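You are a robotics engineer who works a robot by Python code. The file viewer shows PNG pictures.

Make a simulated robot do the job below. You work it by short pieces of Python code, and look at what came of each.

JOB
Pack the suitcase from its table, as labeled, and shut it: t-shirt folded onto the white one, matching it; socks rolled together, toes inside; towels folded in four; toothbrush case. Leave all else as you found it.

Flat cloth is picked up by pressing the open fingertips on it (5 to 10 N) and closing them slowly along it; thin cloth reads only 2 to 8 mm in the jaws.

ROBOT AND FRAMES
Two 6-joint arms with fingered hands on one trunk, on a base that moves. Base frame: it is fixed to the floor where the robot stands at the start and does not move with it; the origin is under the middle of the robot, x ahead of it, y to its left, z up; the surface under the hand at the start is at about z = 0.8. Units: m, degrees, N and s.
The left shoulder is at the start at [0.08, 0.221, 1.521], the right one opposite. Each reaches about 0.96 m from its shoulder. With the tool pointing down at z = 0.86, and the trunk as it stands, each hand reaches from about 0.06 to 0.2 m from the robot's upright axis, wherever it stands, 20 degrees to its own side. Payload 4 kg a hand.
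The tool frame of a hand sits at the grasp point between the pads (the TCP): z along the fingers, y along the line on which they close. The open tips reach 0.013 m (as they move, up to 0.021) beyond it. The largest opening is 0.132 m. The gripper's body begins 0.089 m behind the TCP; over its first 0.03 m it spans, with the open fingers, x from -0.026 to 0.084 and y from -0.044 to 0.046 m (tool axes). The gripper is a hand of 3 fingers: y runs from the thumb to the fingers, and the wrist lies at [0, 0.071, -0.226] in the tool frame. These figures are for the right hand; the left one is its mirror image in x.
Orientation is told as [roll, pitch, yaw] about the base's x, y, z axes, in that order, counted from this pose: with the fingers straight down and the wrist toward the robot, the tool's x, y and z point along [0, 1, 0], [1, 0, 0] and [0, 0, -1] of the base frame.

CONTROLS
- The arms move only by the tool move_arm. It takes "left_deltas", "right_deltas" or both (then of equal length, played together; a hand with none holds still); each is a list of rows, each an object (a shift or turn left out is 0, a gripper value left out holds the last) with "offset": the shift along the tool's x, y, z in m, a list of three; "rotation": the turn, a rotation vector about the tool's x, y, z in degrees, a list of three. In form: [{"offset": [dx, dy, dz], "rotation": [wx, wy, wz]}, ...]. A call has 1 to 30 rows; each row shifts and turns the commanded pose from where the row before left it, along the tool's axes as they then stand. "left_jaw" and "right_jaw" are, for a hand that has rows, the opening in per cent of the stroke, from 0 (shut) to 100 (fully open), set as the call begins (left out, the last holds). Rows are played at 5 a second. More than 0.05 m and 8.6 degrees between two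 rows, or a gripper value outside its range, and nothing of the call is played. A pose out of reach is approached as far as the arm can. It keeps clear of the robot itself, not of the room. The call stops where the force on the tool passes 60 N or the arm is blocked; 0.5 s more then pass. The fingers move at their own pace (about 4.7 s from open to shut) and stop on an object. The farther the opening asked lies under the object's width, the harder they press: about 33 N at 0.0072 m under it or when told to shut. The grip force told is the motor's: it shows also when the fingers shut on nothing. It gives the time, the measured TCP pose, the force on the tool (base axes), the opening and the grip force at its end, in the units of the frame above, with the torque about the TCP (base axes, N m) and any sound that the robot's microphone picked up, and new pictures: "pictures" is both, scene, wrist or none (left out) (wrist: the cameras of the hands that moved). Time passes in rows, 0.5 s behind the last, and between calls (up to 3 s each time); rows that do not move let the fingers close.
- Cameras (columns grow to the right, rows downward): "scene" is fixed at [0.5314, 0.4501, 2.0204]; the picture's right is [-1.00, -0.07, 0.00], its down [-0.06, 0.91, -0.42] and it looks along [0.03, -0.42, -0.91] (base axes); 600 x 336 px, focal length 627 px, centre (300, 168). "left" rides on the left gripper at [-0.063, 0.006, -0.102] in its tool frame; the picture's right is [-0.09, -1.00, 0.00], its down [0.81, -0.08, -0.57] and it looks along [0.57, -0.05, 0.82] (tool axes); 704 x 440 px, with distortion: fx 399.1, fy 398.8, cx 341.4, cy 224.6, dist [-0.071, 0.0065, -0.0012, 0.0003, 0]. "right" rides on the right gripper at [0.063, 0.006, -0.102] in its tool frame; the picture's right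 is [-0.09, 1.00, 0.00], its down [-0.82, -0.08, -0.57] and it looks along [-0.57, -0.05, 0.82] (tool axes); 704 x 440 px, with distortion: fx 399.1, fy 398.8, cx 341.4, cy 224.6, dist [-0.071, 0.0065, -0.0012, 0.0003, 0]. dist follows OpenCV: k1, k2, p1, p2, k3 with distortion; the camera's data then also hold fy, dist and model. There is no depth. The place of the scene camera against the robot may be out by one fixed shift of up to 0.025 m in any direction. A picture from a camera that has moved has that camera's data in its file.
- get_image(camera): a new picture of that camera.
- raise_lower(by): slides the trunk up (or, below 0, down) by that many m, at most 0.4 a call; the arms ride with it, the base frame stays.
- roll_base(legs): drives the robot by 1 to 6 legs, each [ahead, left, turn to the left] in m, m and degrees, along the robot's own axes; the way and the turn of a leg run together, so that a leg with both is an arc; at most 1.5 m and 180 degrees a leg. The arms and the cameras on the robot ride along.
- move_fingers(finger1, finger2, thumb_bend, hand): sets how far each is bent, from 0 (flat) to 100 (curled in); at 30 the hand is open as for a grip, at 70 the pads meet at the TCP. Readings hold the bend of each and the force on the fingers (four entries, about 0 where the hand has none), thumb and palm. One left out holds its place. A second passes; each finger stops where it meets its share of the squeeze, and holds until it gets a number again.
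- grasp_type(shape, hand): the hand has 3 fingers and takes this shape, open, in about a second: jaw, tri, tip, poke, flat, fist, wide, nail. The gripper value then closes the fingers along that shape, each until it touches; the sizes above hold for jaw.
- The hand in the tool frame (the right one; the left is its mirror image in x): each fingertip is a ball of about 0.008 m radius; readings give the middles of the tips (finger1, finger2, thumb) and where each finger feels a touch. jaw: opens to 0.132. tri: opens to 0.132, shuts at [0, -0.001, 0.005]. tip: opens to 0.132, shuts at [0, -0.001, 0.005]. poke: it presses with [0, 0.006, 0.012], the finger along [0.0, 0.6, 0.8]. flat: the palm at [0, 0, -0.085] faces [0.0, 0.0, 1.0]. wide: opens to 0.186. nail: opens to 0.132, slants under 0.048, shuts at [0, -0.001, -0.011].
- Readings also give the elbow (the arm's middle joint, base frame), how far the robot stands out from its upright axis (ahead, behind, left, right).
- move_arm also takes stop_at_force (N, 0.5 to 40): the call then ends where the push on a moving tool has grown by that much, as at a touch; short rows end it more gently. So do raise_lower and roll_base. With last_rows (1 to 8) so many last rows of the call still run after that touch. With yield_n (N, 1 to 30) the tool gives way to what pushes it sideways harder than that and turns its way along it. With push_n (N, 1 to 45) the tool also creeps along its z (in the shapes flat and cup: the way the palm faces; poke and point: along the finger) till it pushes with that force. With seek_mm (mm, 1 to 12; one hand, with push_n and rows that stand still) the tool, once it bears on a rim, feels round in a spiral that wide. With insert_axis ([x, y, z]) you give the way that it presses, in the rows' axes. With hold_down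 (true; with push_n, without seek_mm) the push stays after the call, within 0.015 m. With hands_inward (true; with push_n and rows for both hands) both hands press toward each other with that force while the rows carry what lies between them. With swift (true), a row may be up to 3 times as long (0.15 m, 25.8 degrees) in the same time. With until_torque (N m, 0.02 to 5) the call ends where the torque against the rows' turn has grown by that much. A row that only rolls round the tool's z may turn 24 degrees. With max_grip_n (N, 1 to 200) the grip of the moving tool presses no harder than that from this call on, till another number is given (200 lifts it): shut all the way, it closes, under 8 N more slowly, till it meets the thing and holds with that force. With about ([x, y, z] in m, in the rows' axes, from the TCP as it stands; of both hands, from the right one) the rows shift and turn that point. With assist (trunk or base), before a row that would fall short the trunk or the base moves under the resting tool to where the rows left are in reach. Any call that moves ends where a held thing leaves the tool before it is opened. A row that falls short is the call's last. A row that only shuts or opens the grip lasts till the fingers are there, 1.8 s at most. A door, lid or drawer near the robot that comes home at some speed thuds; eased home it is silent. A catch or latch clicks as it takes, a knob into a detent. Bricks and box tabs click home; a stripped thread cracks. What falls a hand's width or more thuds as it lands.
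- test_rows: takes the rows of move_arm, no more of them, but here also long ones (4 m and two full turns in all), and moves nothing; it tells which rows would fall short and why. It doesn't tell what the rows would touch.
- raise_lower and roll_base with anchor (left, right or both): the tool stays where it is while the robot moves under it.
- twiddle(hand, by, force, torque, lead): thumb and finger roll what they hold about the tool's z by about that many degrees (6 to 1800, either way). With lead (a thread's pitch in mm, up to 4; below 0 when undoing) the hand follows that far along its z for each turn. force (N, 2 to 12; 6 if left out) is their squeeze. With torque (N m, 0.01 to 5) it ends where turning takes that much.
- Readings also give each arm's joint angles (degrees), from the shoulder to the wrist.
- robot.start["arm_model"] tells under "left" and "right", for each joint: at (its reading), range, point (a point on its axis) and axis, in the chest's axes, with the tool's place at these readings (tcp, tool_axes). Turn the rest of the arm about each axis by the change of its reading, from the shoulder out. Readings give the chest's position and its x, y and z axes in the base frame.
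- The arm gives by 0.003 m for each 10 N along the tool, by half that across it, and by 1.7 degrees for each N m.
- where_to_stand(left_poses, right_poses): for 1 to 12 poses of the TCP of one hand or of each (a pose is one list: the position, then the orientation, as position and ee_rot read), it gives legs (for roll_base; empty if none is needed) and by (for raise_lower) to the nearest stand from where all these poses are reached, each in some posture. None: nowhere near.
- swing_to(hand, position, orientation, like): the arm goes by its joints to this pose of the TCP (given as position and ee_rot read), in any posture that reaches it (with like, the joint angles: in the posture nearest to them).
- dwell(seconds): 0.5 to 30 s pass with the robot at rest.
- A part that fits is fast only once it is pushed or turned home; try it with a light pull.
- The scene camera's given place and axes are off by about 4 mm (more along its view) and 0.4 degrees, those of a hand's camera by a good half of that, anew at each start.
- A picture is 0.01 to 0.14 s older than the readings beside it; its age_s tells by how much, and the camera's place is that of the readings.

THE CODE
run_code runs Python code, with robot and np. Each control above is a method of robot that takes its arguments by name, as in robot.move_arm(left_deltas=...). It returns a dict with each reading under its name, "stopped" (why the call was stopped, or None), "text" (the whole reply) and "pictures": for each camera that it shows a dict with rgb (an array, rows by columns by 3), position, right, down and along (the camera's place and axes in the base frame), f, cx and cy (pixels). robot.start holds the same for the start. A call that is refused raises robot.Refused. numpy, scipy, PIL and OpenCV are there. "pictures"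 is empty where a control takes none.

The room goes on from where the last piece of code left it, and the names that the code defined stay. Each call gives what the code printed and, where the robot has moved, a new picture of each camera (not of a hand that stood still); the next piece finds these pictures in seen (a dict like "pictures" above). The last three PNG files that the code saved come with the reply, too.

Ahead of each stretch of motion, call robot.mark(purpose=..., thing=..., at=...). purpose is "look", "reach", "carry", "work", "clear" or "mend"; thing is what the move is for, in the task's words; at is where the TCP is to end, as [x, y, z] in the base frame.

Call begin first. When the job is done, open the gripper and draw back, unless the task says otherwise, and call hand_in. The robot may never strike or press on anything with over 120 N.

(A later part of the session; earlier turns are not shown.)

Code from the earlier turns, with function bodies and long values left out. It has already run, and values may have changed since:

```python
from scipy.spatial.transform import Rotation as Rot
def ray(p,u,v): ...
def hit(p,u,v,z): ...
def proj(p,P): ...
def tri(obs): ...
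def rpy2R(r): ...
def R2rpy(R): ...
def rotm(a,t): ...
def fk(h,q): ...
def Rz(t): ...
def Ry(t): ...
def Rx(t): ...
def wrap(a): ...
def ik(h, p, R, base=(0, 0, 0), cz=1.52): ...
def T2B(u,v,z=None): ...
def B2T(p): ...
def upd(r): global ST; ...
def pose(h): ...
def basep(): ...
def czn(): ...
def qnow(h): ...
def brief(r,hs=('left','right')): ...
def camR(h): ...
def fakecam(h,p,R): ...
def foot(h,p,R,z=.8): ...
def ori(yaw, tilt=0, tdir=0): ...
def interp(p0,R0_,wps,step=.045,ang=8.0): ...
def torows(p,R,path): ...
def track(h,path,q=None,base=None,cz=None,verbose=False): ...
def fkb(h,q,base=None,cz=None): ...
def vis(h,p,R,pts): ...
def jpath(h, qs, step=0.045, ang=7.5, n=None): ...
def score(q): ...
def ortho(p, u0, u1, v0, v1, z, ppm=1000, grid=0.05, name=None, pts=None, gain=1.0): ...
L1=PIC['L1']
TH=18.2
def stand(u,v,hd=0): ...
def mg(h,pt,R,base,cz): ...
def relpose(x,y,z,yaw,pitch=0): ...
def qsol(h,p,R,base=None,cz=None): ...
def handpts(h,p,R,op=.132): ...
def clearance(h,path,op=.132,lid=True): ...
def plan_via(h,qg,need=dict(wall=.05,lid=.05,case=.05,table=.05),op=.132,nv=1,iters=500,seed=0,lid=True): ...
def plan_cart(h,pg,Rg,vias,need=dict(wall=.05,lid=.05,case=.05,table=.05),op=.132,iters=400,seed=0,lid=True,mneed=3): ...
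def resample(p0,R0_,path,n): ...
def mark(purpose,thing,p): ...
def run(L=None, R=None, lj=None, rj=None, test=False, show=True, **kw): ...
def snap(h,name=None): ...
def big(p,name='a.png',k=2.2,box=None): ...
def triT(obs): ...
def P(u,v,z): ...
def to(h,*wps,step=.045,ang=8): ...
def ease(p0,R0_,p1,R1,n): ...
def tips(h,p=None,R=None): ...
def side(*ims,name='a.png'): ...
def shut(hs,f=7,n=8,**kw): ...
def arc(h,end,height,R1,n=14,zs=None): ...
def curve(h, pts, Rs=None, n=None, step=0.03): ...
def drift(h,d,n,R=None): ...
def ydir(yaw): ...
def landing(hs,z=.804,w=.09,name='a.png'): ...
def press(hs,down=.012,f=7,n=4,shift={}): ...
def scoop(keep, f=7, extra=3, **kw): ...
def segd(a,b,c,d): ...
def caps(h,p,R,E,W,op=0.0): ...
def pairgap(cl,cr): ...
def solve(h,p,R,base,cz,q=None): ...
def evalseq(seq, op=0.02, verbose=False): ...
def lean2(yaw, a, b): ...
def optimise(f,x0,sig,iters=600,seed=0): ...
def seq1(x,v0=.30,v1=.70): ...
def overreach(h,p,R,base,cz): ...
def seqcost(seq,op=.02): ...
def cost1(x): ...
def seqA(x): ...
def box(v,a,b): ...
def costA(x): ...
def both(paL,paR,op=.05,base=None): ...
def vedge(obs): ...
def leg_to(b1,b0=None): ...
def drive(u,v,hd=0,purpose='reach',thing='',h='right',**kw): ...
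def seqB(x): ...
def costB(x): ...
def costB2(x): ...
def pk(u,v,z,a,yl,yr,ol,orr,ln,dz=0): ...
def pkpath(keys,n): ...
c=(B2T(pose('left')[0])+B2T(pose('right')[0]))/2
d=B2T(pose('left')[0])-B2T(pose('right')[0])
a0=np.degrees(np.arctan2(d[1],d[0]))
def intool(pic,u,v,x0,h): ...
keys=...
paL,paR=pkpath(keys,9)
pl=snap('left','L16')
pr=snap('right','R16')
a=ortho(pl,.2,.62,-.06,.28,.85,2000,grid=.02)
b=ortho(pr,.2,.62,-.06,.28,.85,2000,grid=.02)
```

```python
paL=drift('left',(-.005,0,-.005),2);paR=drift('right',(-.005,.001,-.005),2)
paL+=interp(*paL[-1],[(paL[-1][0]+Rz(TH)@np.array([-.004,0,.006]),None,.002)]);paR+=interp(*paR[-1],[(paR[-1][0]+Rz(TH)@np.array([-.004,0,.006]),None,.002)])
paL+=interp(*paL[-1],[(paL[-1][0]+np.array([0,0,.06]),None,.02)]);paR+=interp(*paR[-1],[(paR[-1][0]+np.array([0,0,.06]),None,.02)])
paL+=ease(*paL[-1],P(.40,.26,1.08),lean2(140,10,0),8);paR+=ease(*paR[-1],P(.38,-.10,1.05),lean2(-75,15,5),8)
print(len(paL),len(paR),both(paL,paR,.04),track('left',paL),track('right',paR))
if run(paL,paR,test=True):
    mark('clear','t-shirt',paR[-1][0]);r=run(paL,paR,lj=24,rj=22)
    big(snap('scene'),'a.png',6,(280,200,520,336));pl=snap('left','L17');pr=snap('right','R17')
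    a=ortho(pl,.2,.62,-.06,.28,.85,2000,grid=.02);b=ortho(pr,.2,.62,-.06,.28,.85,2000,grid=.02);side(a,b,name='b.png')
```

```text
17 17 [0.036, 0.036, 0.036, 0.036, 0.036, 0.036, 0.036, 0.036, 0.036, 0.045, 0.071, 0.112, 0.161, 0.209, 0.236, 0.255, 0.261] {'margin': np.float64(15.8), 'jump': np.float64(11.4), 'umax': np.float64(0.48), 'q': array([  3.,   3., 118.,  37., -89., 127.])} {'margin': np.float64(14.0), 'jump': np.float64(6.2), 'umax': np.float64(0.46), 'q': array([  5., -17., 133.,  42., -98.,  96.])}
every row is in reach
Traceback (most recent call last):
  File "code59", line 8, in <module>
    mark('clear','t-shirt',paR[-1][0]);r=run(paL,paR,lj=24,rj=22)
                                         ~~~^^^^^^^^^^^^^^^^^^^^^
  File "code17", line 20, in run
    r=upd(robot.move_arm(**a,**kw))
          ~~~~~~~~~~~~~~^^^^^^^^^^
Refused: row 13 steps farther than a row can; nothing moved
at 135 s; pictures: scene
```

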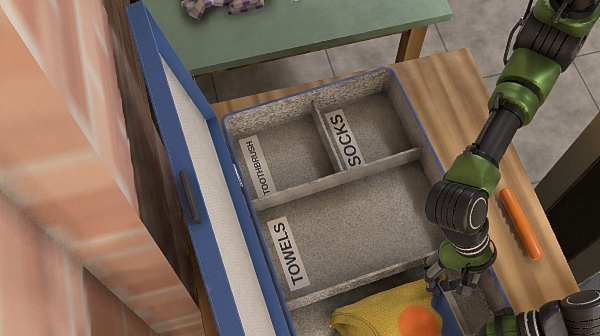

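```python
_run0=run
def run(L=None,R=None,lj=None,rj=None,test=False,show=True,**kw):
    n=max(len(L or []),len(R or []));A={}
    for h,pa in(('left',L),('right',R)):
        if pa: A[h]=[pose(h)]+list(resample(*pose(h),pa,n) if len(pa)<n else pa)
    O={h:[] for h in A}
    for i in range(n):
        k=max(int(np.ceil(max(np.linalg.norm(a[i+1][0]-a[i][0])/.049,np.degrees(Rot.from_matrix(a[i][1].T@a[i+1][1]).magnitude())/8.5,1e-3))) for a in A.values())
        for h,a in A.items(): O[h]+=resample(*a[i],[a[i+1]],k)
    return _run0(O.get('left'),O.get('right'),lj,rj,test,show,**kw)
paL=paL[:9]+ease(*paL[8],P(.40,.26,1.08),lean2(140,10,0),10);paR=paR[:9]+ease(*paR[8],P(.38,-.10,1.05),lean2(-75,15,5),10)
mark('clear','t-shirt',paR[-1][0]);r=run(paL,paR,lj=24,rj=22)
big(snap('scene'),'a.png',6,(280,200,520,336));pl=snap('left','L17');pr=snap('right','R17')
a=ortho(pl,.2,.62,-.06,.28,.85,2000,grid=.02);b=ortho(pr,.2,.62,-.06,.28,.85,2000,grid=.02);side(a,b,name='b.png')
```

```text
t 139.8 stopped None base [-0.025, -0.0724, 36.3] cz 1.5205
  left T [0.4005 0.2597 1.0797] rpy [-6.5, 7.8, 157.7] F [-0.6, 0.9, -0.3] open 0.0319 grip 0.0 q [2.9, 2.7, 0.0, 118.6, 37.4, -88.7, 127.1]
  right T [ 0.3805 -0.1     1.0502] rpy [15.8, 0.8, -56.8] F [-0.5, 0.9, -0.2] open 0.0291 grip 0.1 q [4.3, -17.7, 0.0, 133.6, 41.7, -98.2, 95.8]
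at 140 s; pictures: scene, right, left, a.png, b.png
```

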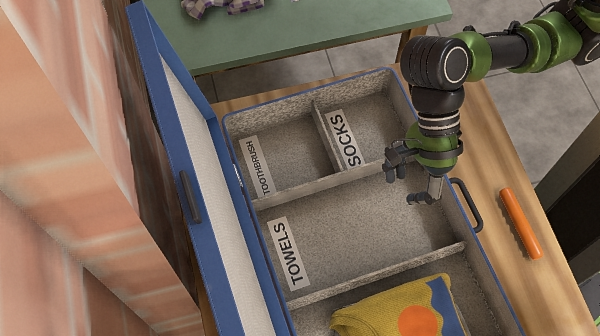

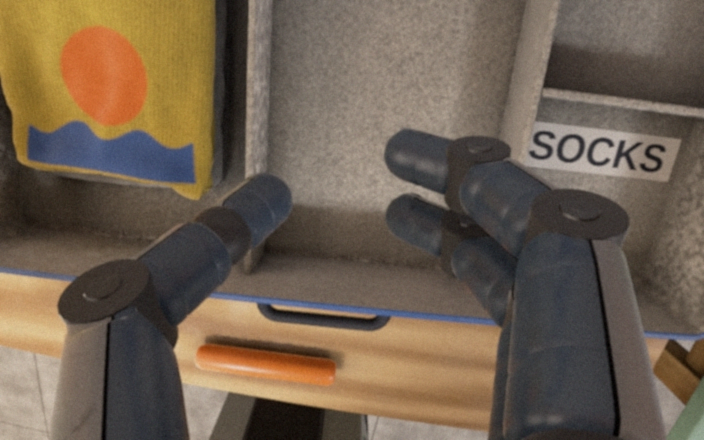

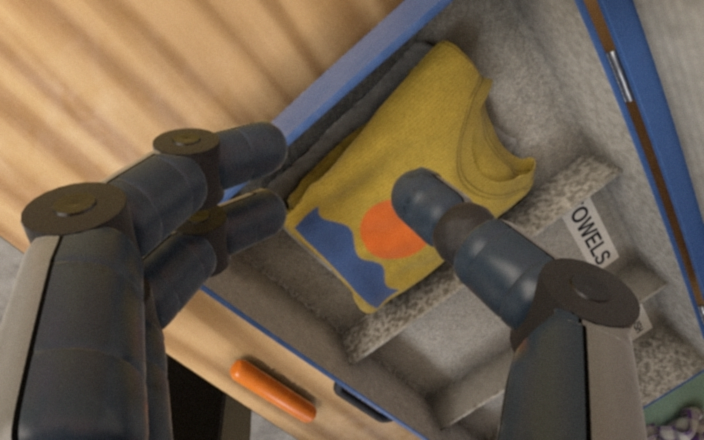

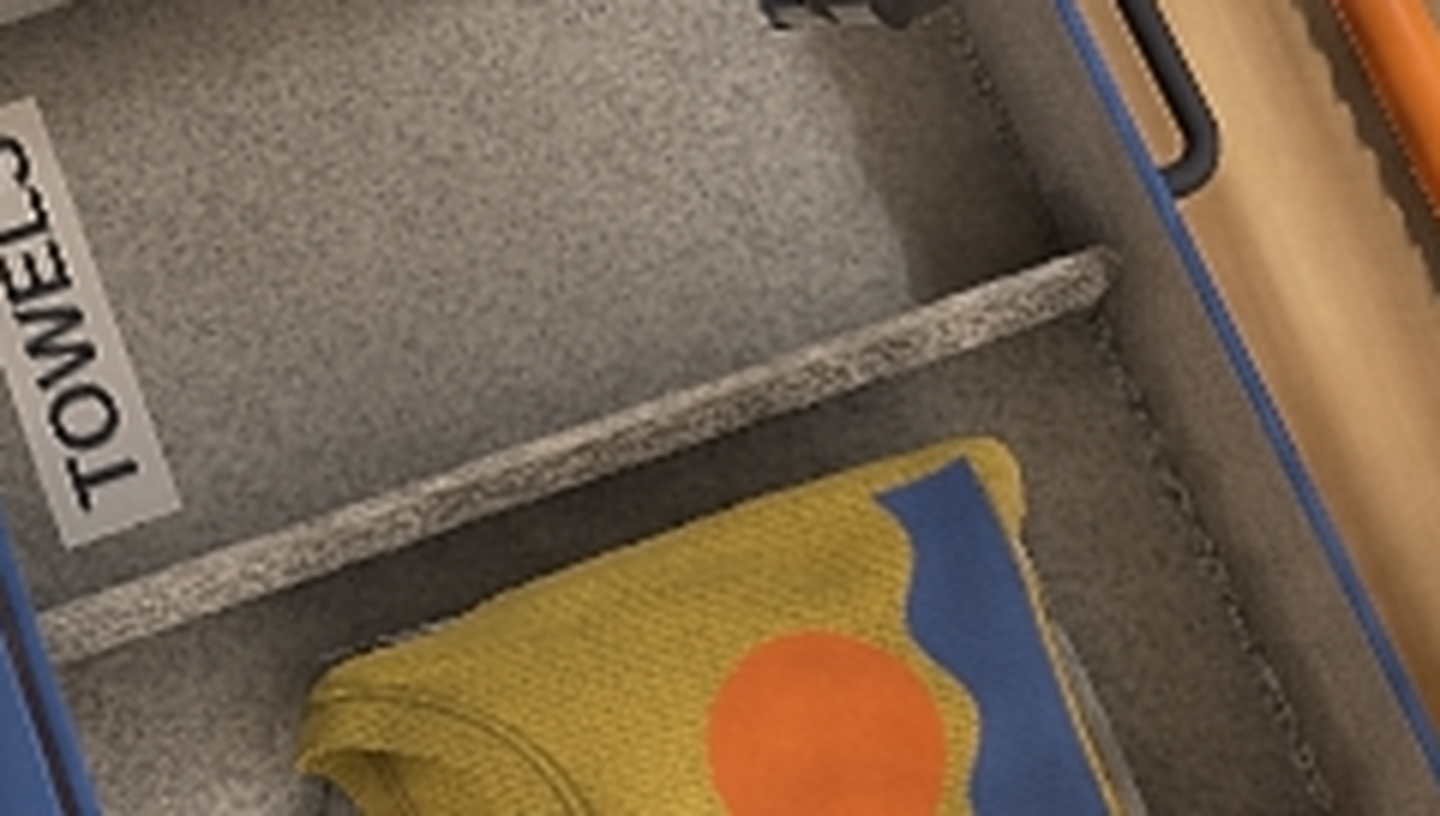

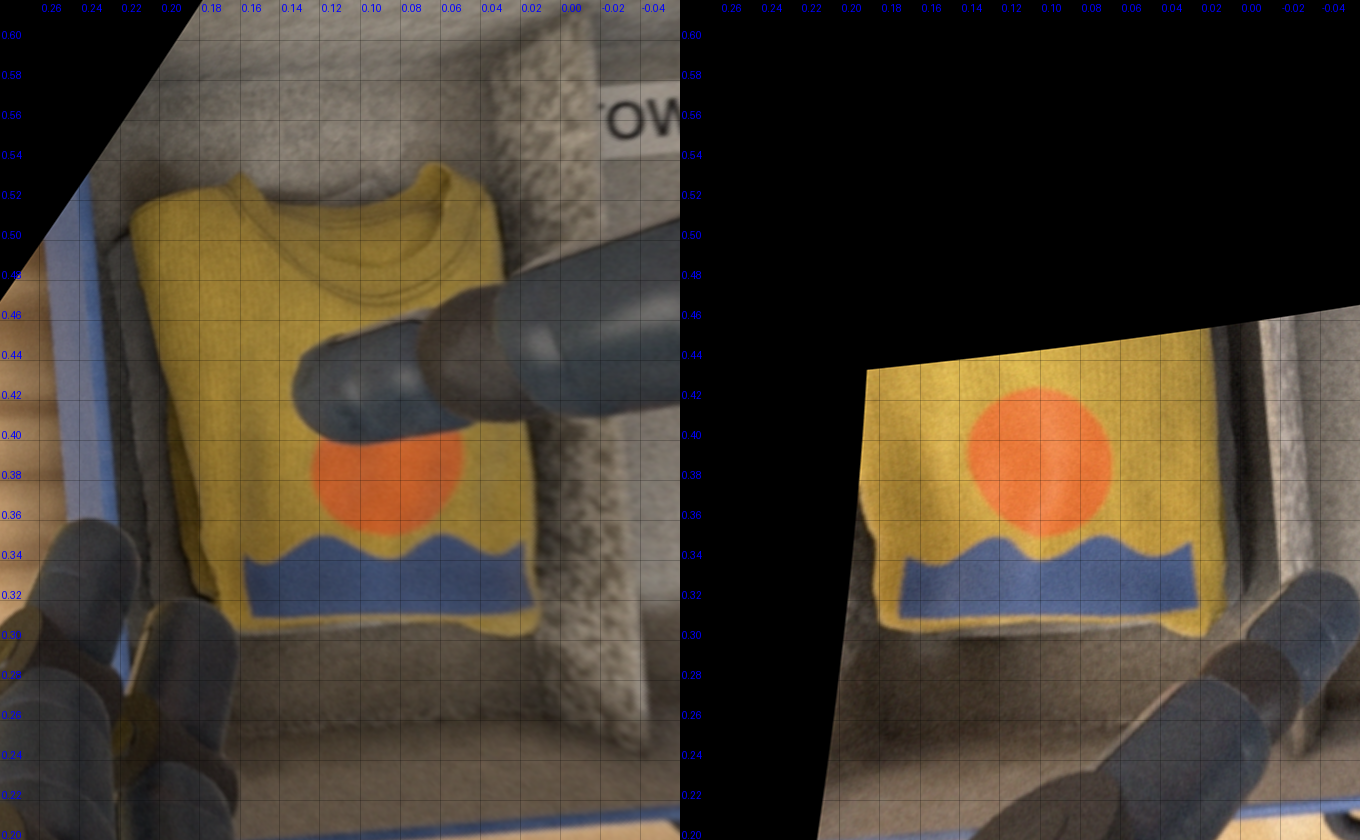

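```python
ortho(L1,.03,.8,.75,1.35,.803,1700,grid=.02,name='a.png')
def mq(h,p,R,b,cz):
    o=solve(h,p,R,b,cz);return (int(o[1]),int(o[0][5])) if o else None
for ub,vb in[(-.13,.85),(-.2,.85),(-.2,.92),(-.25,.8)]:
    b=stand(ub,vb);print('base',ub,vb)
    for yaw in(-20,-45,-90,-130,-150): print('  R cuff',yaw,[mq('right',P(.32,v,z),ori(yaw),b,1.52) for v,z in[(.865,.815),(1.0,.88),(1.105,.82)]])
    print('  L toe',[mq('left',P(.125,v,z),ori(120),b,1.52) for v,z in[(.98,.815),(1.1,.88),(1.22,.82)]])
    for (u,v,yaw) in[(.125,1.22,120),(.18,1.14,130),(.22,1.11,160),(.32,1.105,180)]: print('  L roll',u,v,yaw,[mq('left',P(u,v,.82),ori(yaw,t,yaw+180),b,1.52) for t in(45,20,0,-20,-45)])
```

```text
base -0.13 0.85
  R cuff -20 [(14, 43), (16, 56), None]
  R cuff -45 [(24, 63), (27, 78), None]
  R cuff -90 [(49, 100), (52, 119), None]
  R cuff -130 [(23, 148), (0, 172), (-2, -174)]
  R cuff -150 [(-3, -175), (15, -156), (10, -128)]
  L toe [(33, 111), (28, 83), (17, 62)]
  L roll 0.125 1.22 120 [(4, 2), (2, 53), (17, 62), (32, 79), (38, 107)]
  L roll 0.18 1.14 130 [(5, 53), (24, 67), (38, 86), (42, 111), (34, 133)]
  L roll 0.22 1.11 160 [(39, 53), (38, 86), (43, 127), (22, 149), (11, 160)]
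  L roll 0.32 1.105 180 [(7, 18), (27, 144), (1, 170), (-2, 174), (-4, 176)]
base -0.2 0.85
  R cuff -20 [None, None, None]
  R cuff -45 [(19, 55), (9, 65), None]
  R cuff -90 [(42, 94), (40, 110), None]
  R cuff -130 [(30, 141), (8, 163), None]
  R cuff -150 [(-4, 176), (8, -163), None]
  L toe [(43, 111), (31, 93), (23, 71)]
  L roll 0.125 1.22 120 [(-1, 46), (11, 60), (23, 71), (33, 87), (36, 110)]
  L roll 0.18 1.14 130 [(15, 56), (32, 74), (42, 94), (42, 114), (35, 133)]
  L roll 0.22 1.11 160 [(47, 53), (46, 95), (38, 133), (20, 151), (11, 160)]
  L roll 0.32 1.105 180 [(1, 14), (17, 154), (0, 171), (-3, 175), None]
base -0.2 0.92
  R cuff -20 [(17, 31), (16, 45), None]
  R cuff -45 [(22, 52), (23, 68), None]
  R cuff -90 [(44, 89), (47, 107), None]
  R cuff -130 [(41, 130), (16, 155), (9, 162)]
  R cuff -150 [(9, 162), (-1, -173), (18, -150)]
  L toe [(41, 130), (35, 106), (31, 79)]
  L roll 0.125 1.22 120 [(1, 51), (17, 65), (31, 79), (38, 100), (35, 123)]
  L roll 0.18 1.14 130 [(24, 57), (44, 79), (50, 104), (44, 127), (28, 143)]
  L roll 0.22 1.11 160 [(39, 42), (44, 109), (19, 152), (8, 163), (3, 168)]
  L roll 0.32 1.105 180 [(2, -15), (19, -152), (0, -171), (-2, -174), None]
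base -0.25 0.8
  R cuff -20 [None, None, None]
  R cuff -45 [None, None, None]
  R cuff -90 [(7, 84), None, None]
  R cuff -130 [(31, 140), (11, 160), None]
  R cuff -150 [(-7, -179), (13, -158), None]
  L toe [(50, 102), (26, 91), (23, 71)]
  L roll 0.125 1.22 120 [None, (13, 60), (23, 71), (32, 85), (37, 104)]
  L roll 0.18 1.14 130 [(17, 54), (32, 74), (39, 91), (40, 108), (37, 126)]
  L roll 0.22 1.11 160 [(53, 56), (56, 95), (44, 127), (27, 144), (17, 154)]
  L roll 0.32 1.105 180 [(17, 27), (39, 132), (9, 162), (3, 168), None]
at 140 s; pictures: a.png
```

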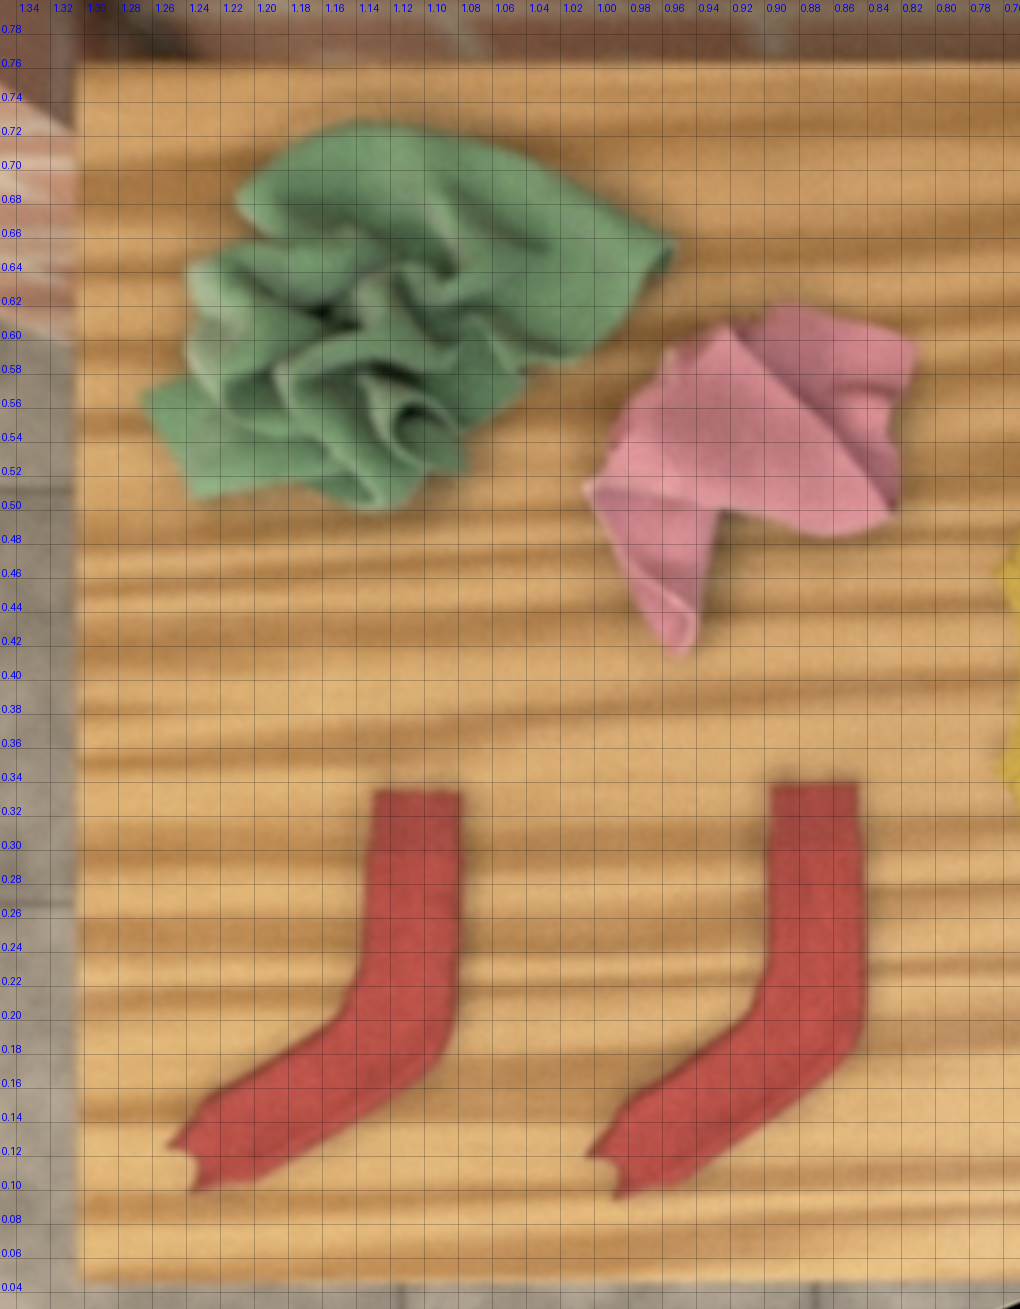

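```python
r=drive(-.15,.89,0,thing='socks',h='left')
pl=snap('left','L18');pr=snap('right','R18')
a=ortho(pl,.03,.45,.75,1.35,.803,1400,grid=.02);b=ortho(pr,.03,.45,.75,1.35,.803,1400,grid=.02);side(a,b)
```

```text
t 144.9 stopped None base [-0.4144, 0.808, 17.3] cz 1.5205
  left T [0.3807 1.0599 1.0796] rpy [-6.5, 7.9, 139.1] F [-0.5, 1.6, 0.6] open 0.0319 grip 0.1 q [2.9, 2.6, 0.0, 118.7, 37.4, -88.6, 127.1]
  right T [0.246  0.7259 1.0502] rpy [15.8, 0.7, -75.5] F [0.5, 0.6, 0.6] open 0.0291 grip 0.0 q [4.2, -17.8, 0.0, 133.6, 41.6, -98.1, 95.8]
  base T [-0.1413  0.897 ] -0.9
at 145 s; pictures: scene, right, left, a.png
```

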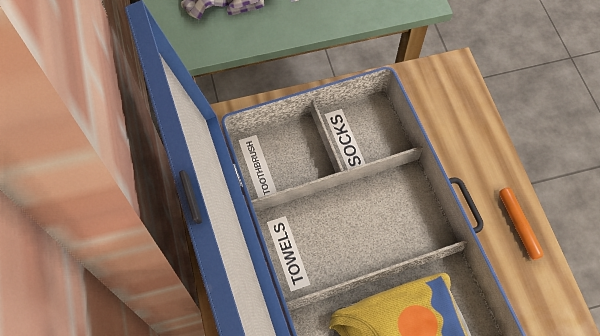

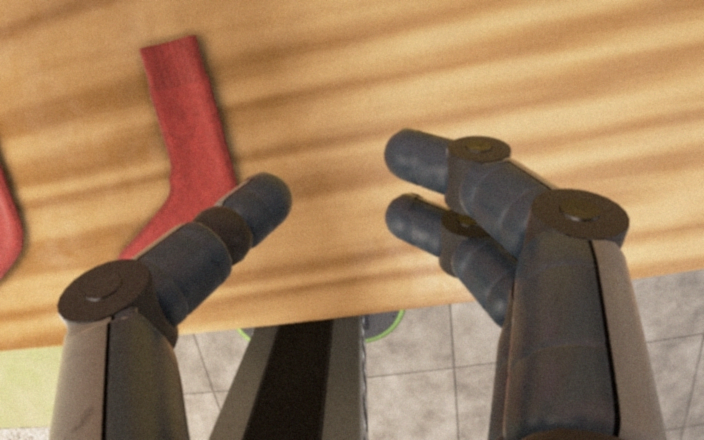

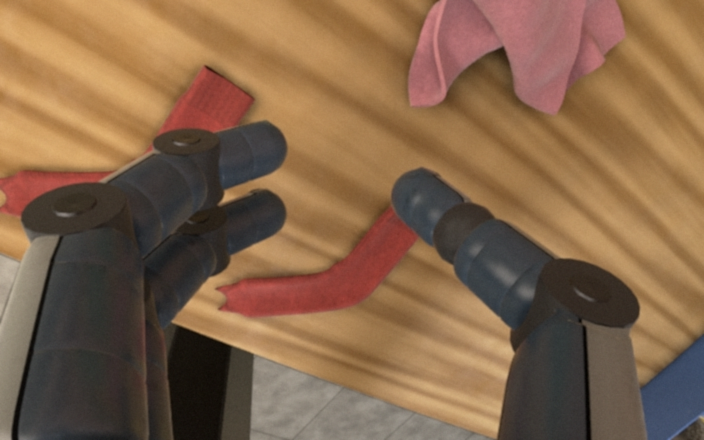

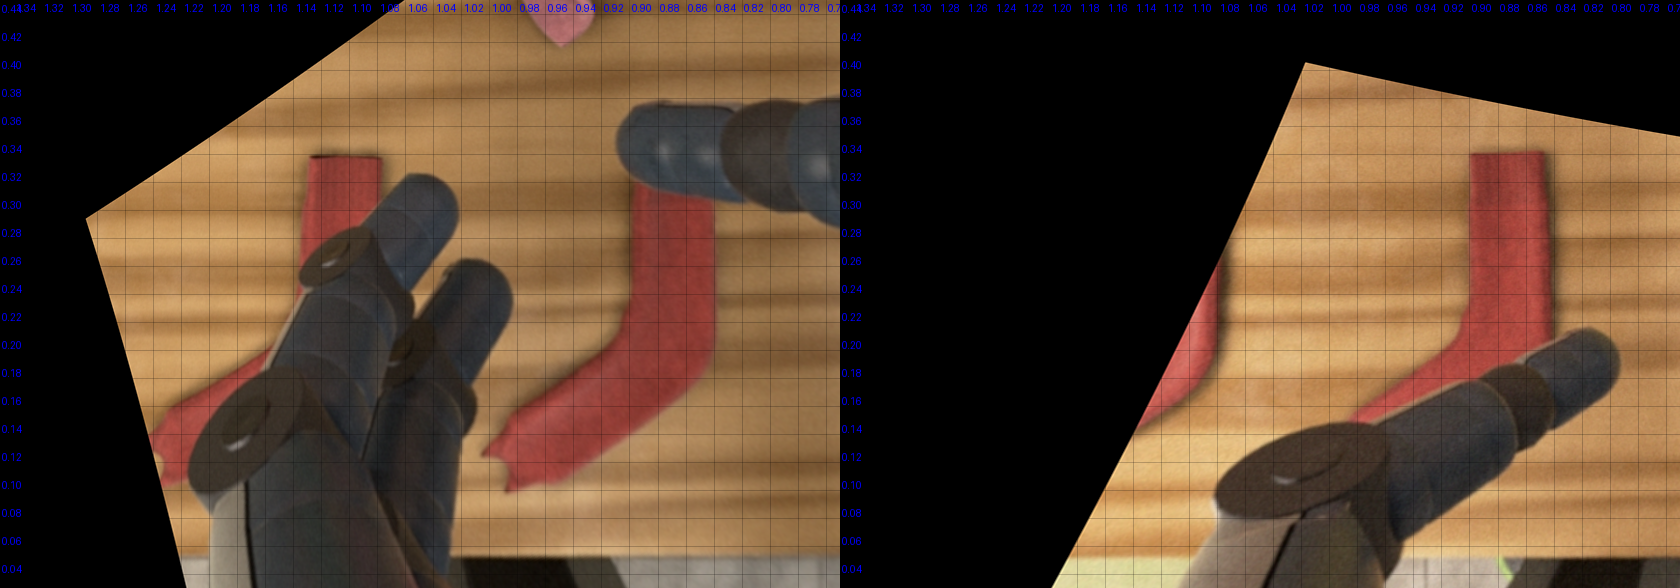

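```python
gL=(.129,.966);gR=(.313,.873);RL=ori(123);RR=ori(-35)
paL=ease(*pose('left'),P(*gL,.838),RL,13);paR=ease(*pose('right'),P(*gR,.838),RR,13);print(both(paL,paR,.04),track('left',paL),track('right',paR))
for t,td in[(0,0),(15,40),(25,40)]:
    print(t,mq('right',P(.315,1.106,.82),ori(-37,t,td),basep(),1.52),mq('right',P(.3,1.06,.87),ori(-37,t,td),basep(),1.52))
if run(paL,paR,test=True):
    mark('reach','socks',paL[-1][0]);r=run(paL,paR,lj=22,rj=22);landing(['left','right'],.804,.07)
```

```text
[0.256, 0.241, 0.218, 0.187, 0.152, 0.115, 0.081, 0.056, 0.047, 0.054, 0.067, 0.078, 0.081] {'margin': np.float64(26.5), 'jump': np.float64(6.0), 'umax': np.float64(0.457), 'q': array([-30., -29., 107.,  24., -43., 142.])} {'margin': np.float64(11.1), 'jump': np.float64(8.6), 'umax': np.float64(0.431), 'q': array([ -21.,   16.,   63.,   32., -102.,   55.])}
0 None (26, 70)
15 (19, 54) (33, 64)
25 (33, 50) (40, 58)
every row is in reach
t 148.1 stopped None base [-0.4143, 0.8078, 17.3] cz 1.5205
  left T [0.1296 0.9659 0.838 ] rpy [-0.2, -0.2, 141.3] F [0.5, 1.0, 0.4] open 0.0288 grip 0.1 q [-31.3, -29.0, 0.0, 106.7, 23.0, -42.9, 143.0]
  right T [0.3129 0.8717 0.8376] rpy [-0.1, 0.0, -16.7] F [-0.2, 0.3, 0.0] open 0.0291 grip 0.0 q [-20.3, 15.2, 0.0, 63.4, 32.4, -102.4, 54.8]
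left [[0.127, 0.992, 0.833], [0.107, 0.978, 0.832], [0.142, 0.947, 0.834]]
right [[0.339, 0.869, 0.833], [0.324, 0.85, 0.833], [0.293, 0.886, 0.834]]
at 148 s; pictures: scene, right, left, a.png
```

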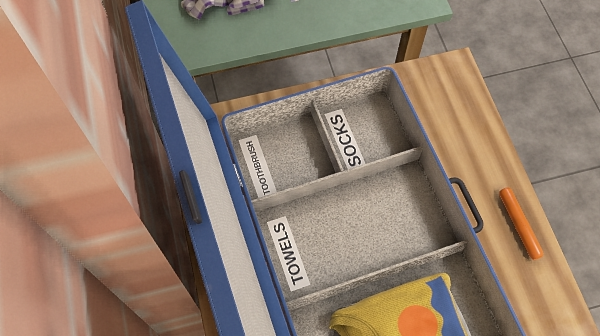

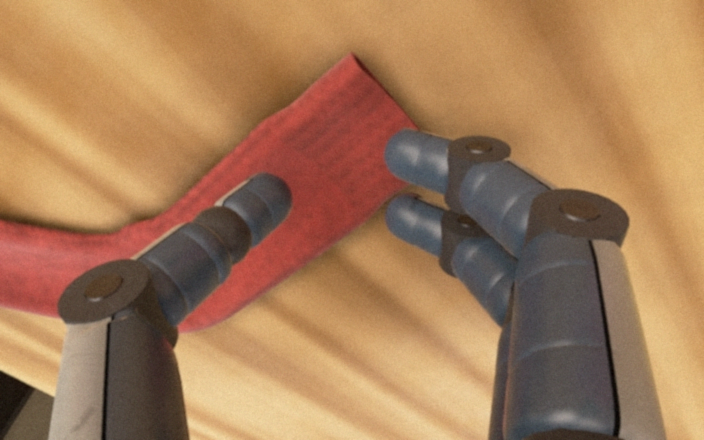

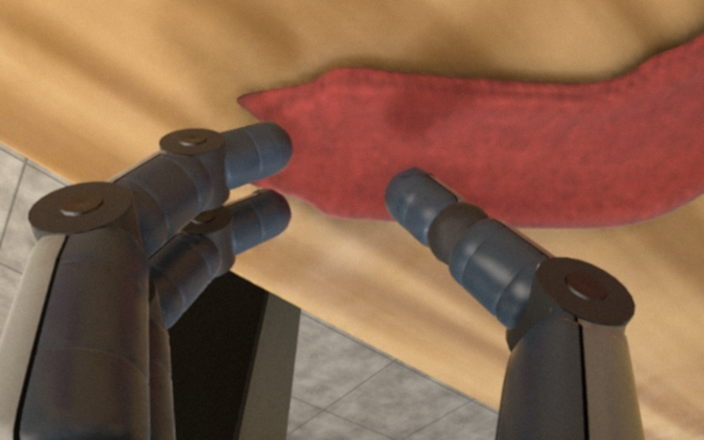

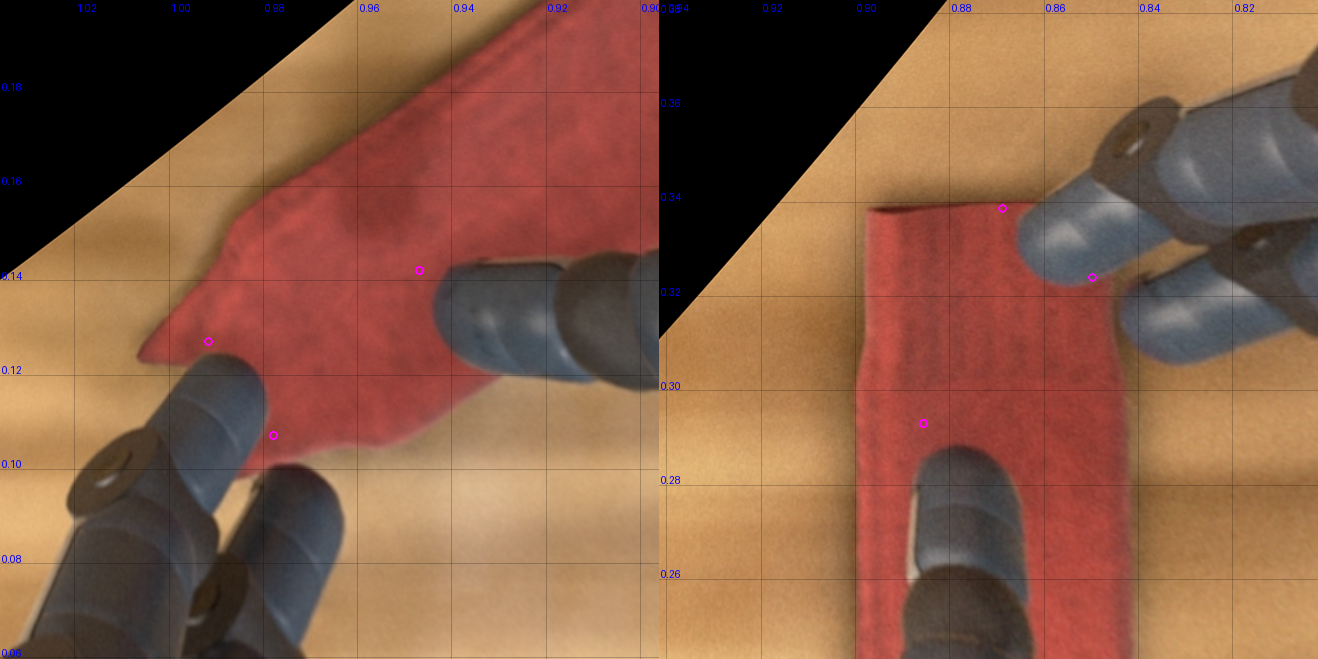

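```python
mark('work','socks',P(.137,.954,.815))
r=press(['left','right'],down=.016,f=7,shift={'right':(-.003,.001)});r=scoop({'left':'thumb','right':'thumb'})
```

```text
t 149.7 stopped None base [-0.4143, 0.8077, 17.3] cz 1.5206
  left T [0.129  0.9655 0.8155] rpy [-0.3, -0.1, 141.3] F [-1.9, 0.8, 7.7] open 0.0288 grip 0.1 q [-31.3, -27.8, 0.0, 102.0, 24.8, -39.6, 140.6]
  right T [0.3106 0.8732 0.8158] rpy [0.1, 0.0, -16.8] F [0.1, -0.7, 8.6] open 0.0298 grip 0.0 q [-20.5, 16.6, 0.0, 57.5, 32.1, -98.3, 52.5]
t 152.2 stopped None base [-0.4143, 0.8078, 17.3] cz 1.5204
  left T [0.1373 0.9535 0.8154] rpy [-0.3, -0.1, 141.3] F [-0.9, 0.8, 6.6] open 0.0 grip 32.7 q [-33.1, -25.9, 0.0, 100.9, 22.8, -39.7, 143.7]
  right T [0.2985 0.882  0.8155] rpy [0.1, -0.1, -16.8] F [0.6, 1.0, 4.1] open 0.0 grip 32.8 q [-22.0, 14.8, 0.0, 60.0, 32.7, -98.1, 54.2]
   [[-0.0115, 0.004, 0.0057], [0.0116, 0.0036, 0.0046], [-0.0001, -0.0062, 0.0033]]
   [[0.0119, 0.0041, 0.0048], [-0.0121, 0.0042, 0.0046], [0.0001, -0.005, 0.0032]]
at 152 s; pictures: scene, right, left
```

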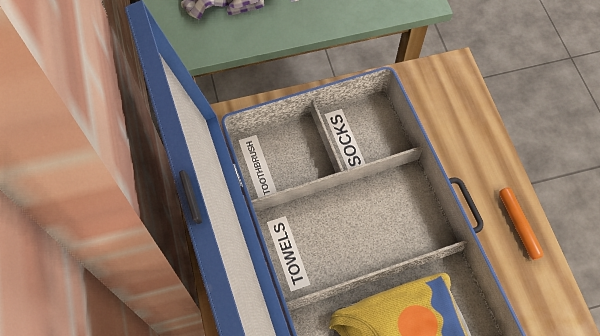

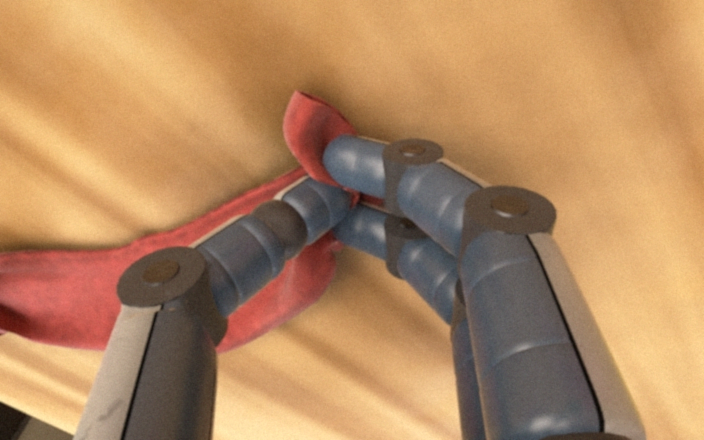

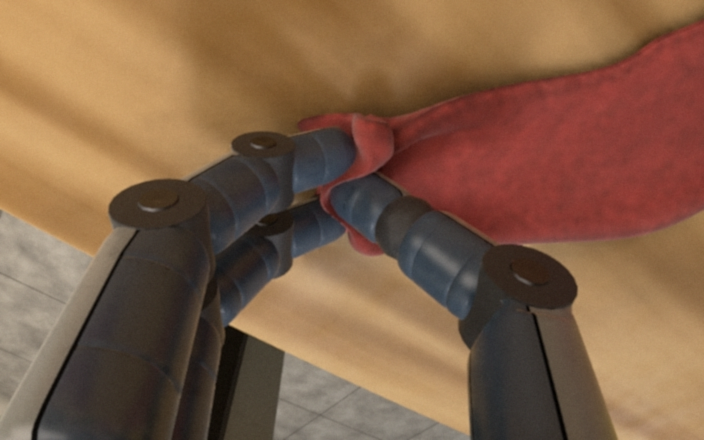

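```python
n_=np.array([.47,.88,0]);sL=B2T(pose('left')[0]);sR=B2T(pose('right')[0]);tL=np.array([.141,1.1995,.823]);tR=np.array([.2955,1.116,.825])
def way(s,t): return [s+[0,0,.02]+.008*n_,s+[0,.05,.052],t-.08*n_*[0,1,0]+[-.012,0,.048],t-.028*n_+[0,0,.04],t-.008*n_+[0,0,.02],t]
paL=curve('left',way(sL,tL),[None,None,ori(120.5,10,-59),None,ori(120.5,20,-59),None],n=18)
paR=curve('right',way(sR,tR),[None,None,ori(-37,15,60),None,ori(-37,19,65),None],n=18)
print(both(paL,paR,0),track('left',paL),track('right',paR))
if run(paL,paR,test=True):
    mark('carry','socks',paL[-1][0]);r=run(paL,paR)
    pl=snap('left');pr=snap('right');a=ortho(pl,.06,.38,1.0,1.3,.808,2400,grid=.02);b=ortho(pr,.06,.38,1.0,1.3,.808,2400,grid=.02);side(a,b)
```

```text
[0.085, 0.086, 0.087, 0.088, 0.089, 0.089, 0.089, 0.089, 0.09, 0.09, 0.091, 0.092, 0.093, 0.093, 0.092, 0.095, 0.098, 0.098] {'margin': np.float64(9.9), 'jump': np.float64(9.0), 'umax': np.float64(0.221), 'q': array([  59.,  -17.,   89.,   52., -104.,   60.])} {'margin': np.float64(12.5), 'jump': np.float64(9.2), 'umax': np.float64(0.419), 'q': array([-42.,  29.,  36.,  51., -69.,  49.])}
left hand would fall short: row 9, 10, 11, 12, 13, 14, 15, 16, 17, 18 (row 9: the arm would meet the robot's body; short by 0.015 m and 1.0 degrees; another posture of the arm reaches the last pose; with assist the robot looks for a place from which the rows are in reach)
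left fingertips at the last pose, as now bent (base frame): [[-0.234, 1.194, 0.814], [-0.25, 1.176, 0.814], [-0.236, 1.179, 0.819]]
right fingertips at the last pose, as now bent (base frame): [[-0.061, 1.163, 0.822], [-0.069, 1.141, 0.815], [-0.073, 1.154, 0.821]]
at 152 s; pictures: scene
```

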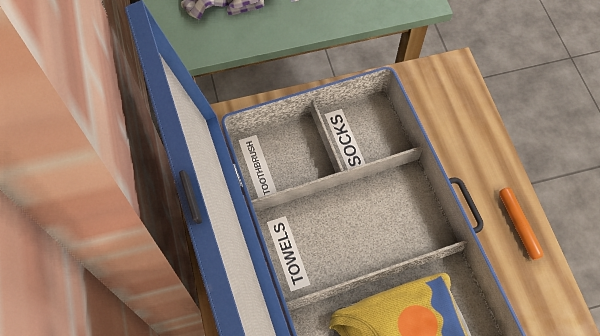

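```python
def colgap(h,q,base=(0,0,0)):
    p,R,E,W=fkb(h,q,(0,0,0),1.52);S=np.array([.0787,.2208*(1 if h=='left' else -1),1.52])
    return min(np.hypot(max(0,X[0]+.02,-.3-X[0]),max(0,abs(X[1])-.13)) for X in(E,(E+W)/2,W,(S+E)/2))
q=qnow('left')
for i,(p,R) in enumerate(paL[:12]):
    o=solve('left',p,R,basep(),czn(),q);q=o[0];print(i+1,q.round(),round(colgap('left',q),3),fkb('left',q,(0,0,0),1.52)[2].round(3))
print('earlier ok:',colgap('left',[-69.7,-40.2,110.8,0,0,0]),colgap('right',[-33,-32,107,0,0,0]))
```

```text
1 [-31. -27. 105.  23. -43. 142.] 0.132 [-0.039  0.291  1.169]
2 [-28. -28. 108.  24. -45. 140.] 0.13 [-0.049  0.29   1.172]
3 [-25. -30. 111.  26. -48. 136.] 0.126 [-0.062  0.285  1.177]
4 [-20. -32. 113.  29. -51. 132.] 0.121 [-0.075  0.277  1.181]
5 [-14. -33. 114.  33. -53. 124.] 0.113 [-0.088  0.262  1.184]
6 [ -7. -34. 114.  38. -56. 115.] 0.101 [-0.098  0.241  1.188]
7 [  2. -35. 114.  42. -61. 106.] 0.085 [-0.103  0.215  1.19 ]
8 [ 11. -35. 114.  45. -67.  98.] 0.057 [-0.101  0.187  1.19 ]
9 [ 20. -34. 113.  48. -73.  91.] 0.03 [-0.091  0.16   1.189]
10 [ 28. -33. 113.  49. -80.  84.] 0.009 [-0.075  0.139  1.186]
11 [ 36. -32. 111.  49. -86.  79.] 0.0 [-0.056  0.124  1.182]
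12 [ 42. -30. 110.  49. -91.  76.] 0.0 [-0.038  0.117  1.177]
earlier ok: 0.13233112405798467 0.13270075436479653
at 152 s; pictures: none, as the robot has not moved
```

```python
def pm(h,p,R,b,cz):
    ov=overreach(h,p,R,b,cz);o=solve(h,p,R,b,cz)
    if o is None: return -30-300*ov
    return min(o[1],(colgap(h,o[0])-.055)*400,abs(o[0][4])-3,-ov*600+6)
ROLL=[(.125,1.225,121),(.15,1.18,121),(.185,1.13,135),(.22,1.11,160),(.27,1.108,170),(.32,1.105,170)]
def rollposes(): return [(P(u,v,.82),ori(yaw,t,yaw+180)) for u,v,yaw in ROLL for t in(40,0,-40)]
def cS(x):
    b=stand(x[0],x[1],x[2]);m=[pm('left',p,R,b,x[3]) for p,R in rollposes()]+[pm('left',*paL[-1],b,x[3]),pm('right',*paR[-1],b,x[3])]
    return -np.mean(np.minimum(m,15))-min(min(m),15)+500*max(0,.335-np.hypot(x[0]-.08,x[1]-1.21))+200*max(0,x[3]-1.58)+5*abs(x[3]-1.52)+3*np.hypot(x[0]+.14,x[1]-.9)+.02*abs(x[2])
for sd in range(4):
    x,c=optimise(cS,[-.25,1.0,10,1.5],[.04,.04,8,.03],300,sd);b=stand(*x[:3]);print(round(c,1),x.round(2),[int(pm('left',p,R,b,x[3])) for p,R in rollposes()],int(pm('right',*paR[-1],b,x[3])))
```

```text
-13.6 [-0.21  0.85 17.26  1.4 ] [3, 14, 16, 9, 19, 16, 22, 32, 18, 11, 23, 11, 19, 9, 3, 17, 9, 2] 30
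-8.5 [-0.25  1.14 -1.81  1.37] [1, 23, 11, 15, 26, 13, 18, 6, 1, 21, 8, 3, 30, 17, 9, 26, 14, 1] 2
-5.7 [-0.23  1.08  4.9   1.41] [-2, 20, 17, 8, 24, 18, 23, 17, 7, 9, 1, -2, 20, 11, 3, 16, 8, -2] 10
-12.7 [-0.24  0.86  6.38  1.43] [2, 17, 21, 9, 23, 21, 18, 27, 23, 4, 25, 11, 14, 10, 2, 16, 9, 2] 6
at 152 s; pictures: none, as the robot has not moved
```

```python
for b,cz in[(stand(-.21,.86,15),1.52),(stand(-.21,.86,15),1.47),(stand(-.22,.87,14),1.45),(stand(-.21,.85,17),1.40)]:
    print(cz,[int(pm('left',p,R,b,cz)) for p,R in [pose('left')]+paL[::2]+paL[-1:]],[int(pm('right',p,R,b,cz)) for p,R in [pose('right')]+paR[::2]+paR[-1:]],[int(pm('left',p,R,b,cz)) for p,R in rollposes()])
```

```text
1.52 [29, 29, 27, 25, 21, 18, 17, 20, 24, 22, 24] [18, 15, 13, 14, 18, 22, 27, 32, 24, 8, 0] [10, 30, 36, 16, 33, 37, 33, 32, 33, 19, 30, 10, 23, 13, -37, 22, 12, -49]
1.47 [29, 29, 27, 25, 21, 17, 15, 18, 19, 18, 19] [9, 7, 6, 7, 11, 16, 21, 25, 29, 28, 19] [6, 23, 27, 13, 29, 28, 25, 30, 30, 13, 25, 10, 18, 10, 1, 16, 9, -40]
1.45 [29, 29, 28, 25, 21, 18, 16, 19, 19, 18, 19] [6, 4, 2, 3, 8, 12, 18, 22, 26, 32, 24] [6, 22, 24, 14, 28, 25, 22, 31, 27, 13, 22, 9, 15, 7, 0, 13, 7, -38]
1.4 [29, 29, 28, 25, 22, 20, 19, 14, 12, 12, 13] [0, -1, -2, -1, 2, 7, 13, 17, 21, 27, 30] [3, 14, 16, 10, 20, 16, 21, 32, 18, 12, 22, 11, 19, 9, 2, 16, 8, 2]
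at 152 s; pictures: none, as the robot has not moved
```

```python
mark('carry','socks',P(*tL));r=run(drift('left',(.002,.004,.018),2),drift('right',(.002,.004,.018),2),show=False)
r=upd(robot.roll_base(legs=[leg_to(stand(-.21,.86,15))],anchor='both'));brief(r)
r=upd(robot.raise_lower(by=-.04,anchor='both'));brief(r)
paL=curve('left',way(sL,tL)[1:],[None,ori(120.5,10,-59),None,ori(120.5,20,-59),None],n=16)
paR=curve('right',way(sR,tR)[1:],[None,ori(-37,12,60),None,ori(-37,17,65),None],n=16)
if run(paL,paR,test=True):
    r=run(paL,paR)
    pl=snap('left');pr=snap('right');a=ortho(pl,.06,.38,1.0,1.3,.808,2400,grid=.02);b=ortho(pr,.06,.38,1.0,1.3,.808,2400,grid=.02);side(a,b)
```

```text
t 156.4 stopped None base [-0.4682, 0.7513, 33.5] cz 1.5205
  left T [0.141  0.958  0.8315] rpy [0.0, -0.3, 141.5] F [-1.4, 0.9, -0.3] open 0.0 grip 33.2 q [-30.5, -10.4, 0.0, 92.1, 31.4, -54.1, 126.0]
  right T [0.3022 0.8861 0.832 ] rpy [0.1, 0.1, -16.6] F [-0.3, 0.9, 0.3] open 0.0 grip 32.7 q [-6.8, 16.4, 0.0, 60.7, 33.2, -99.8, 55.9]
t 157.6 stopped None base [-0.4682, 0.7513, 33.4] cz 1.4801
  left T [0.1411 0.958  0.8319] rpy [-0.1, -0.2, 141.5] F [-1.1, 0.8, -0.7] open 0.0 grip 32.8 q [-30.5, -11.7, 0.0, 100.2, 29.1, -59.9, 130.2]
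  right T [0.3027 0.8862 0.8323] rpy [0.1, 0.0, -16.6] F [-0.4, 0.4, -0.1] open 0.0 grip 32.6 q [-6.8, 14.5, 0.0, 70.6, 34.2, -106.3, 60.4]
every row is in reach
t 161.5 stopped None base [-0.4682, 0.7513, 33.4] cz 1.4801
  left T [0.1402 1.1998 0.8229] rpy [-0.1, 19.6, 138.6] F [-1.1, 0.1, 0.8] open 0.0 grip 33.6 q [26.1, -4.2, 0.0, 85.3, 58.2, -94.6, 76.6]
  right T [0.2939 1.1165 0.8254] rpy [16.6, 3.7, -18.5] F [0.4, 0.2, 0.1] open 0.0 grip 33.4 q [-25.7, 27.1, 0.0, 47.8, 47.9, -75.7, 59.1]
at 162 s; pictures: scene, right, left, a.png
```

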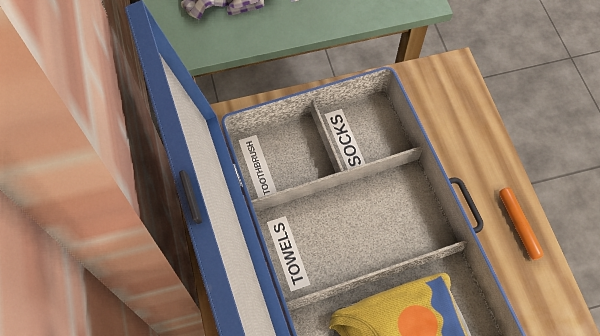

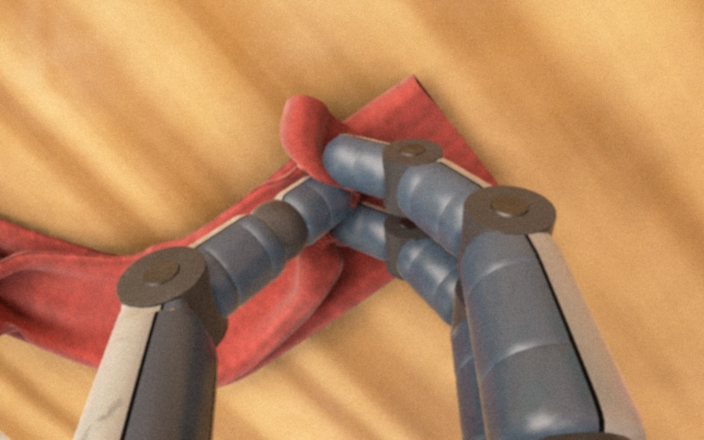

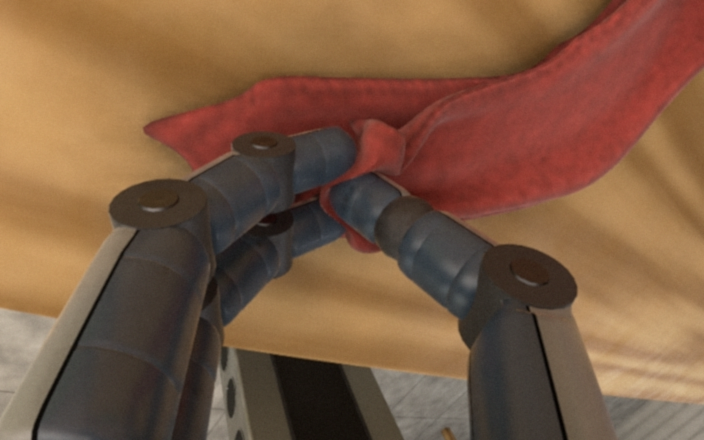

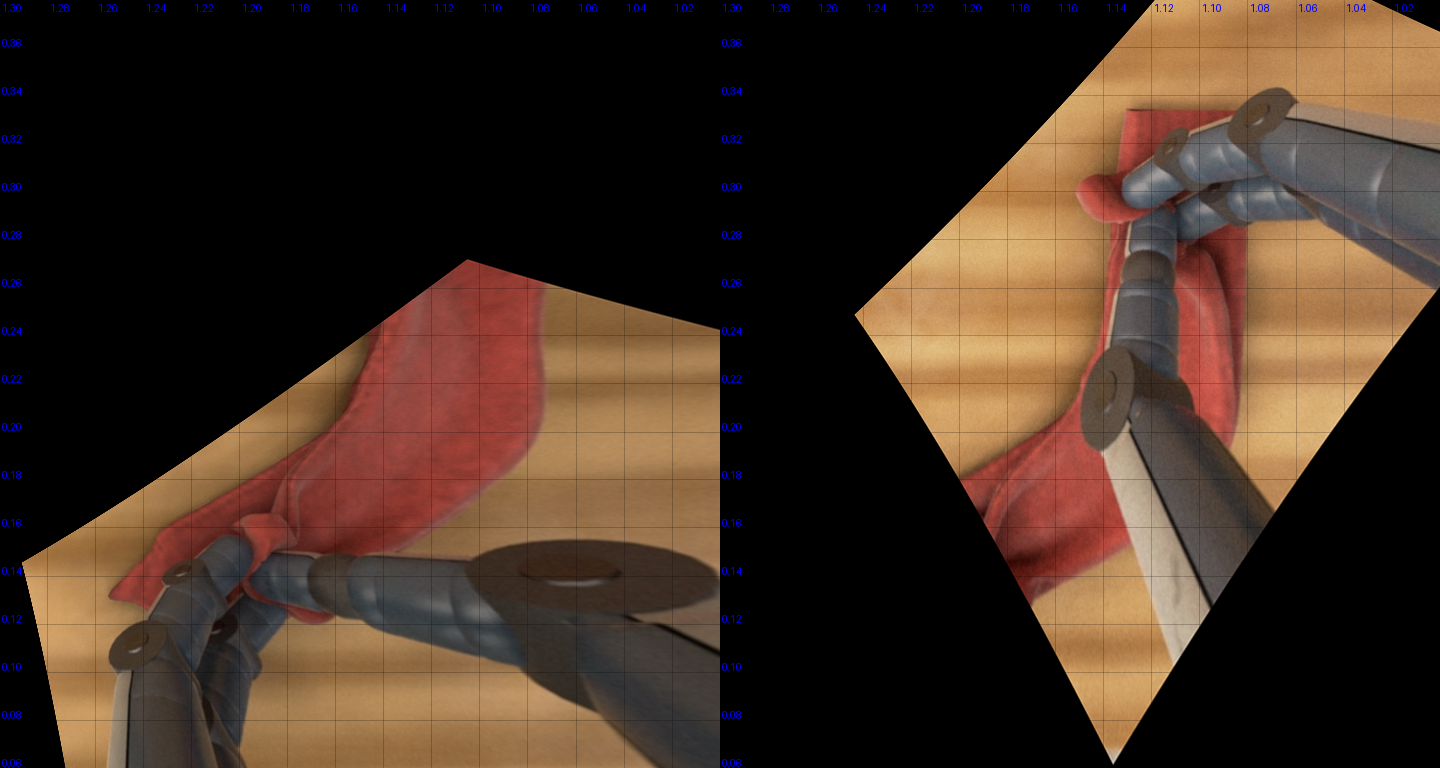

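```python
def lookpose(h,cam,target,roll=0):
    # TCP pose whose camera stands at cam (table frame) and looks at target, camera side up
    c=T2B(*cam);t=T2B(*target);al=(t-c)/np.linalg.norm(t-c);o,Cm=camR(h);U,_,Vt=np.linalg.svd(Cm);Cm=U@Vt
    up=np.array([0,0,1.]);dn=up-al*(up@al);dn/=np.linalg.norm(dn);dn=-dn
    M=np.stack([np.cross(dn,al),dn,al],1);R=rotm(al,np.radians(roll))@M@Cm.T;return c-R@o,R
for roll in(0,180):
    p,R=lookpose('right',(.08,.93,1.0),(.2,1.14,.81),roll);print(roll,B2T(p),B2T(R[:,2]),B2T(R[:,0]),pm('right',p,R,basep(),czn()),mq('right',p,R,basep(),czn()))
```

```text
0 [0.1283 1.0154 0.9308] [ 0.4933  0.8679 -0.0586] [-0.0508  0.096   0.9941] 26.51668458793489 (43, -24)
180 [0.1252 1.0083 0.921 ] [ 0.1475  0.2535 -0.956 ] [-0.3927 -0.8721 -0.2919] 25.15520257803037 (25, -82)
at 162 s; pictures: none, as the robot has not moved
```

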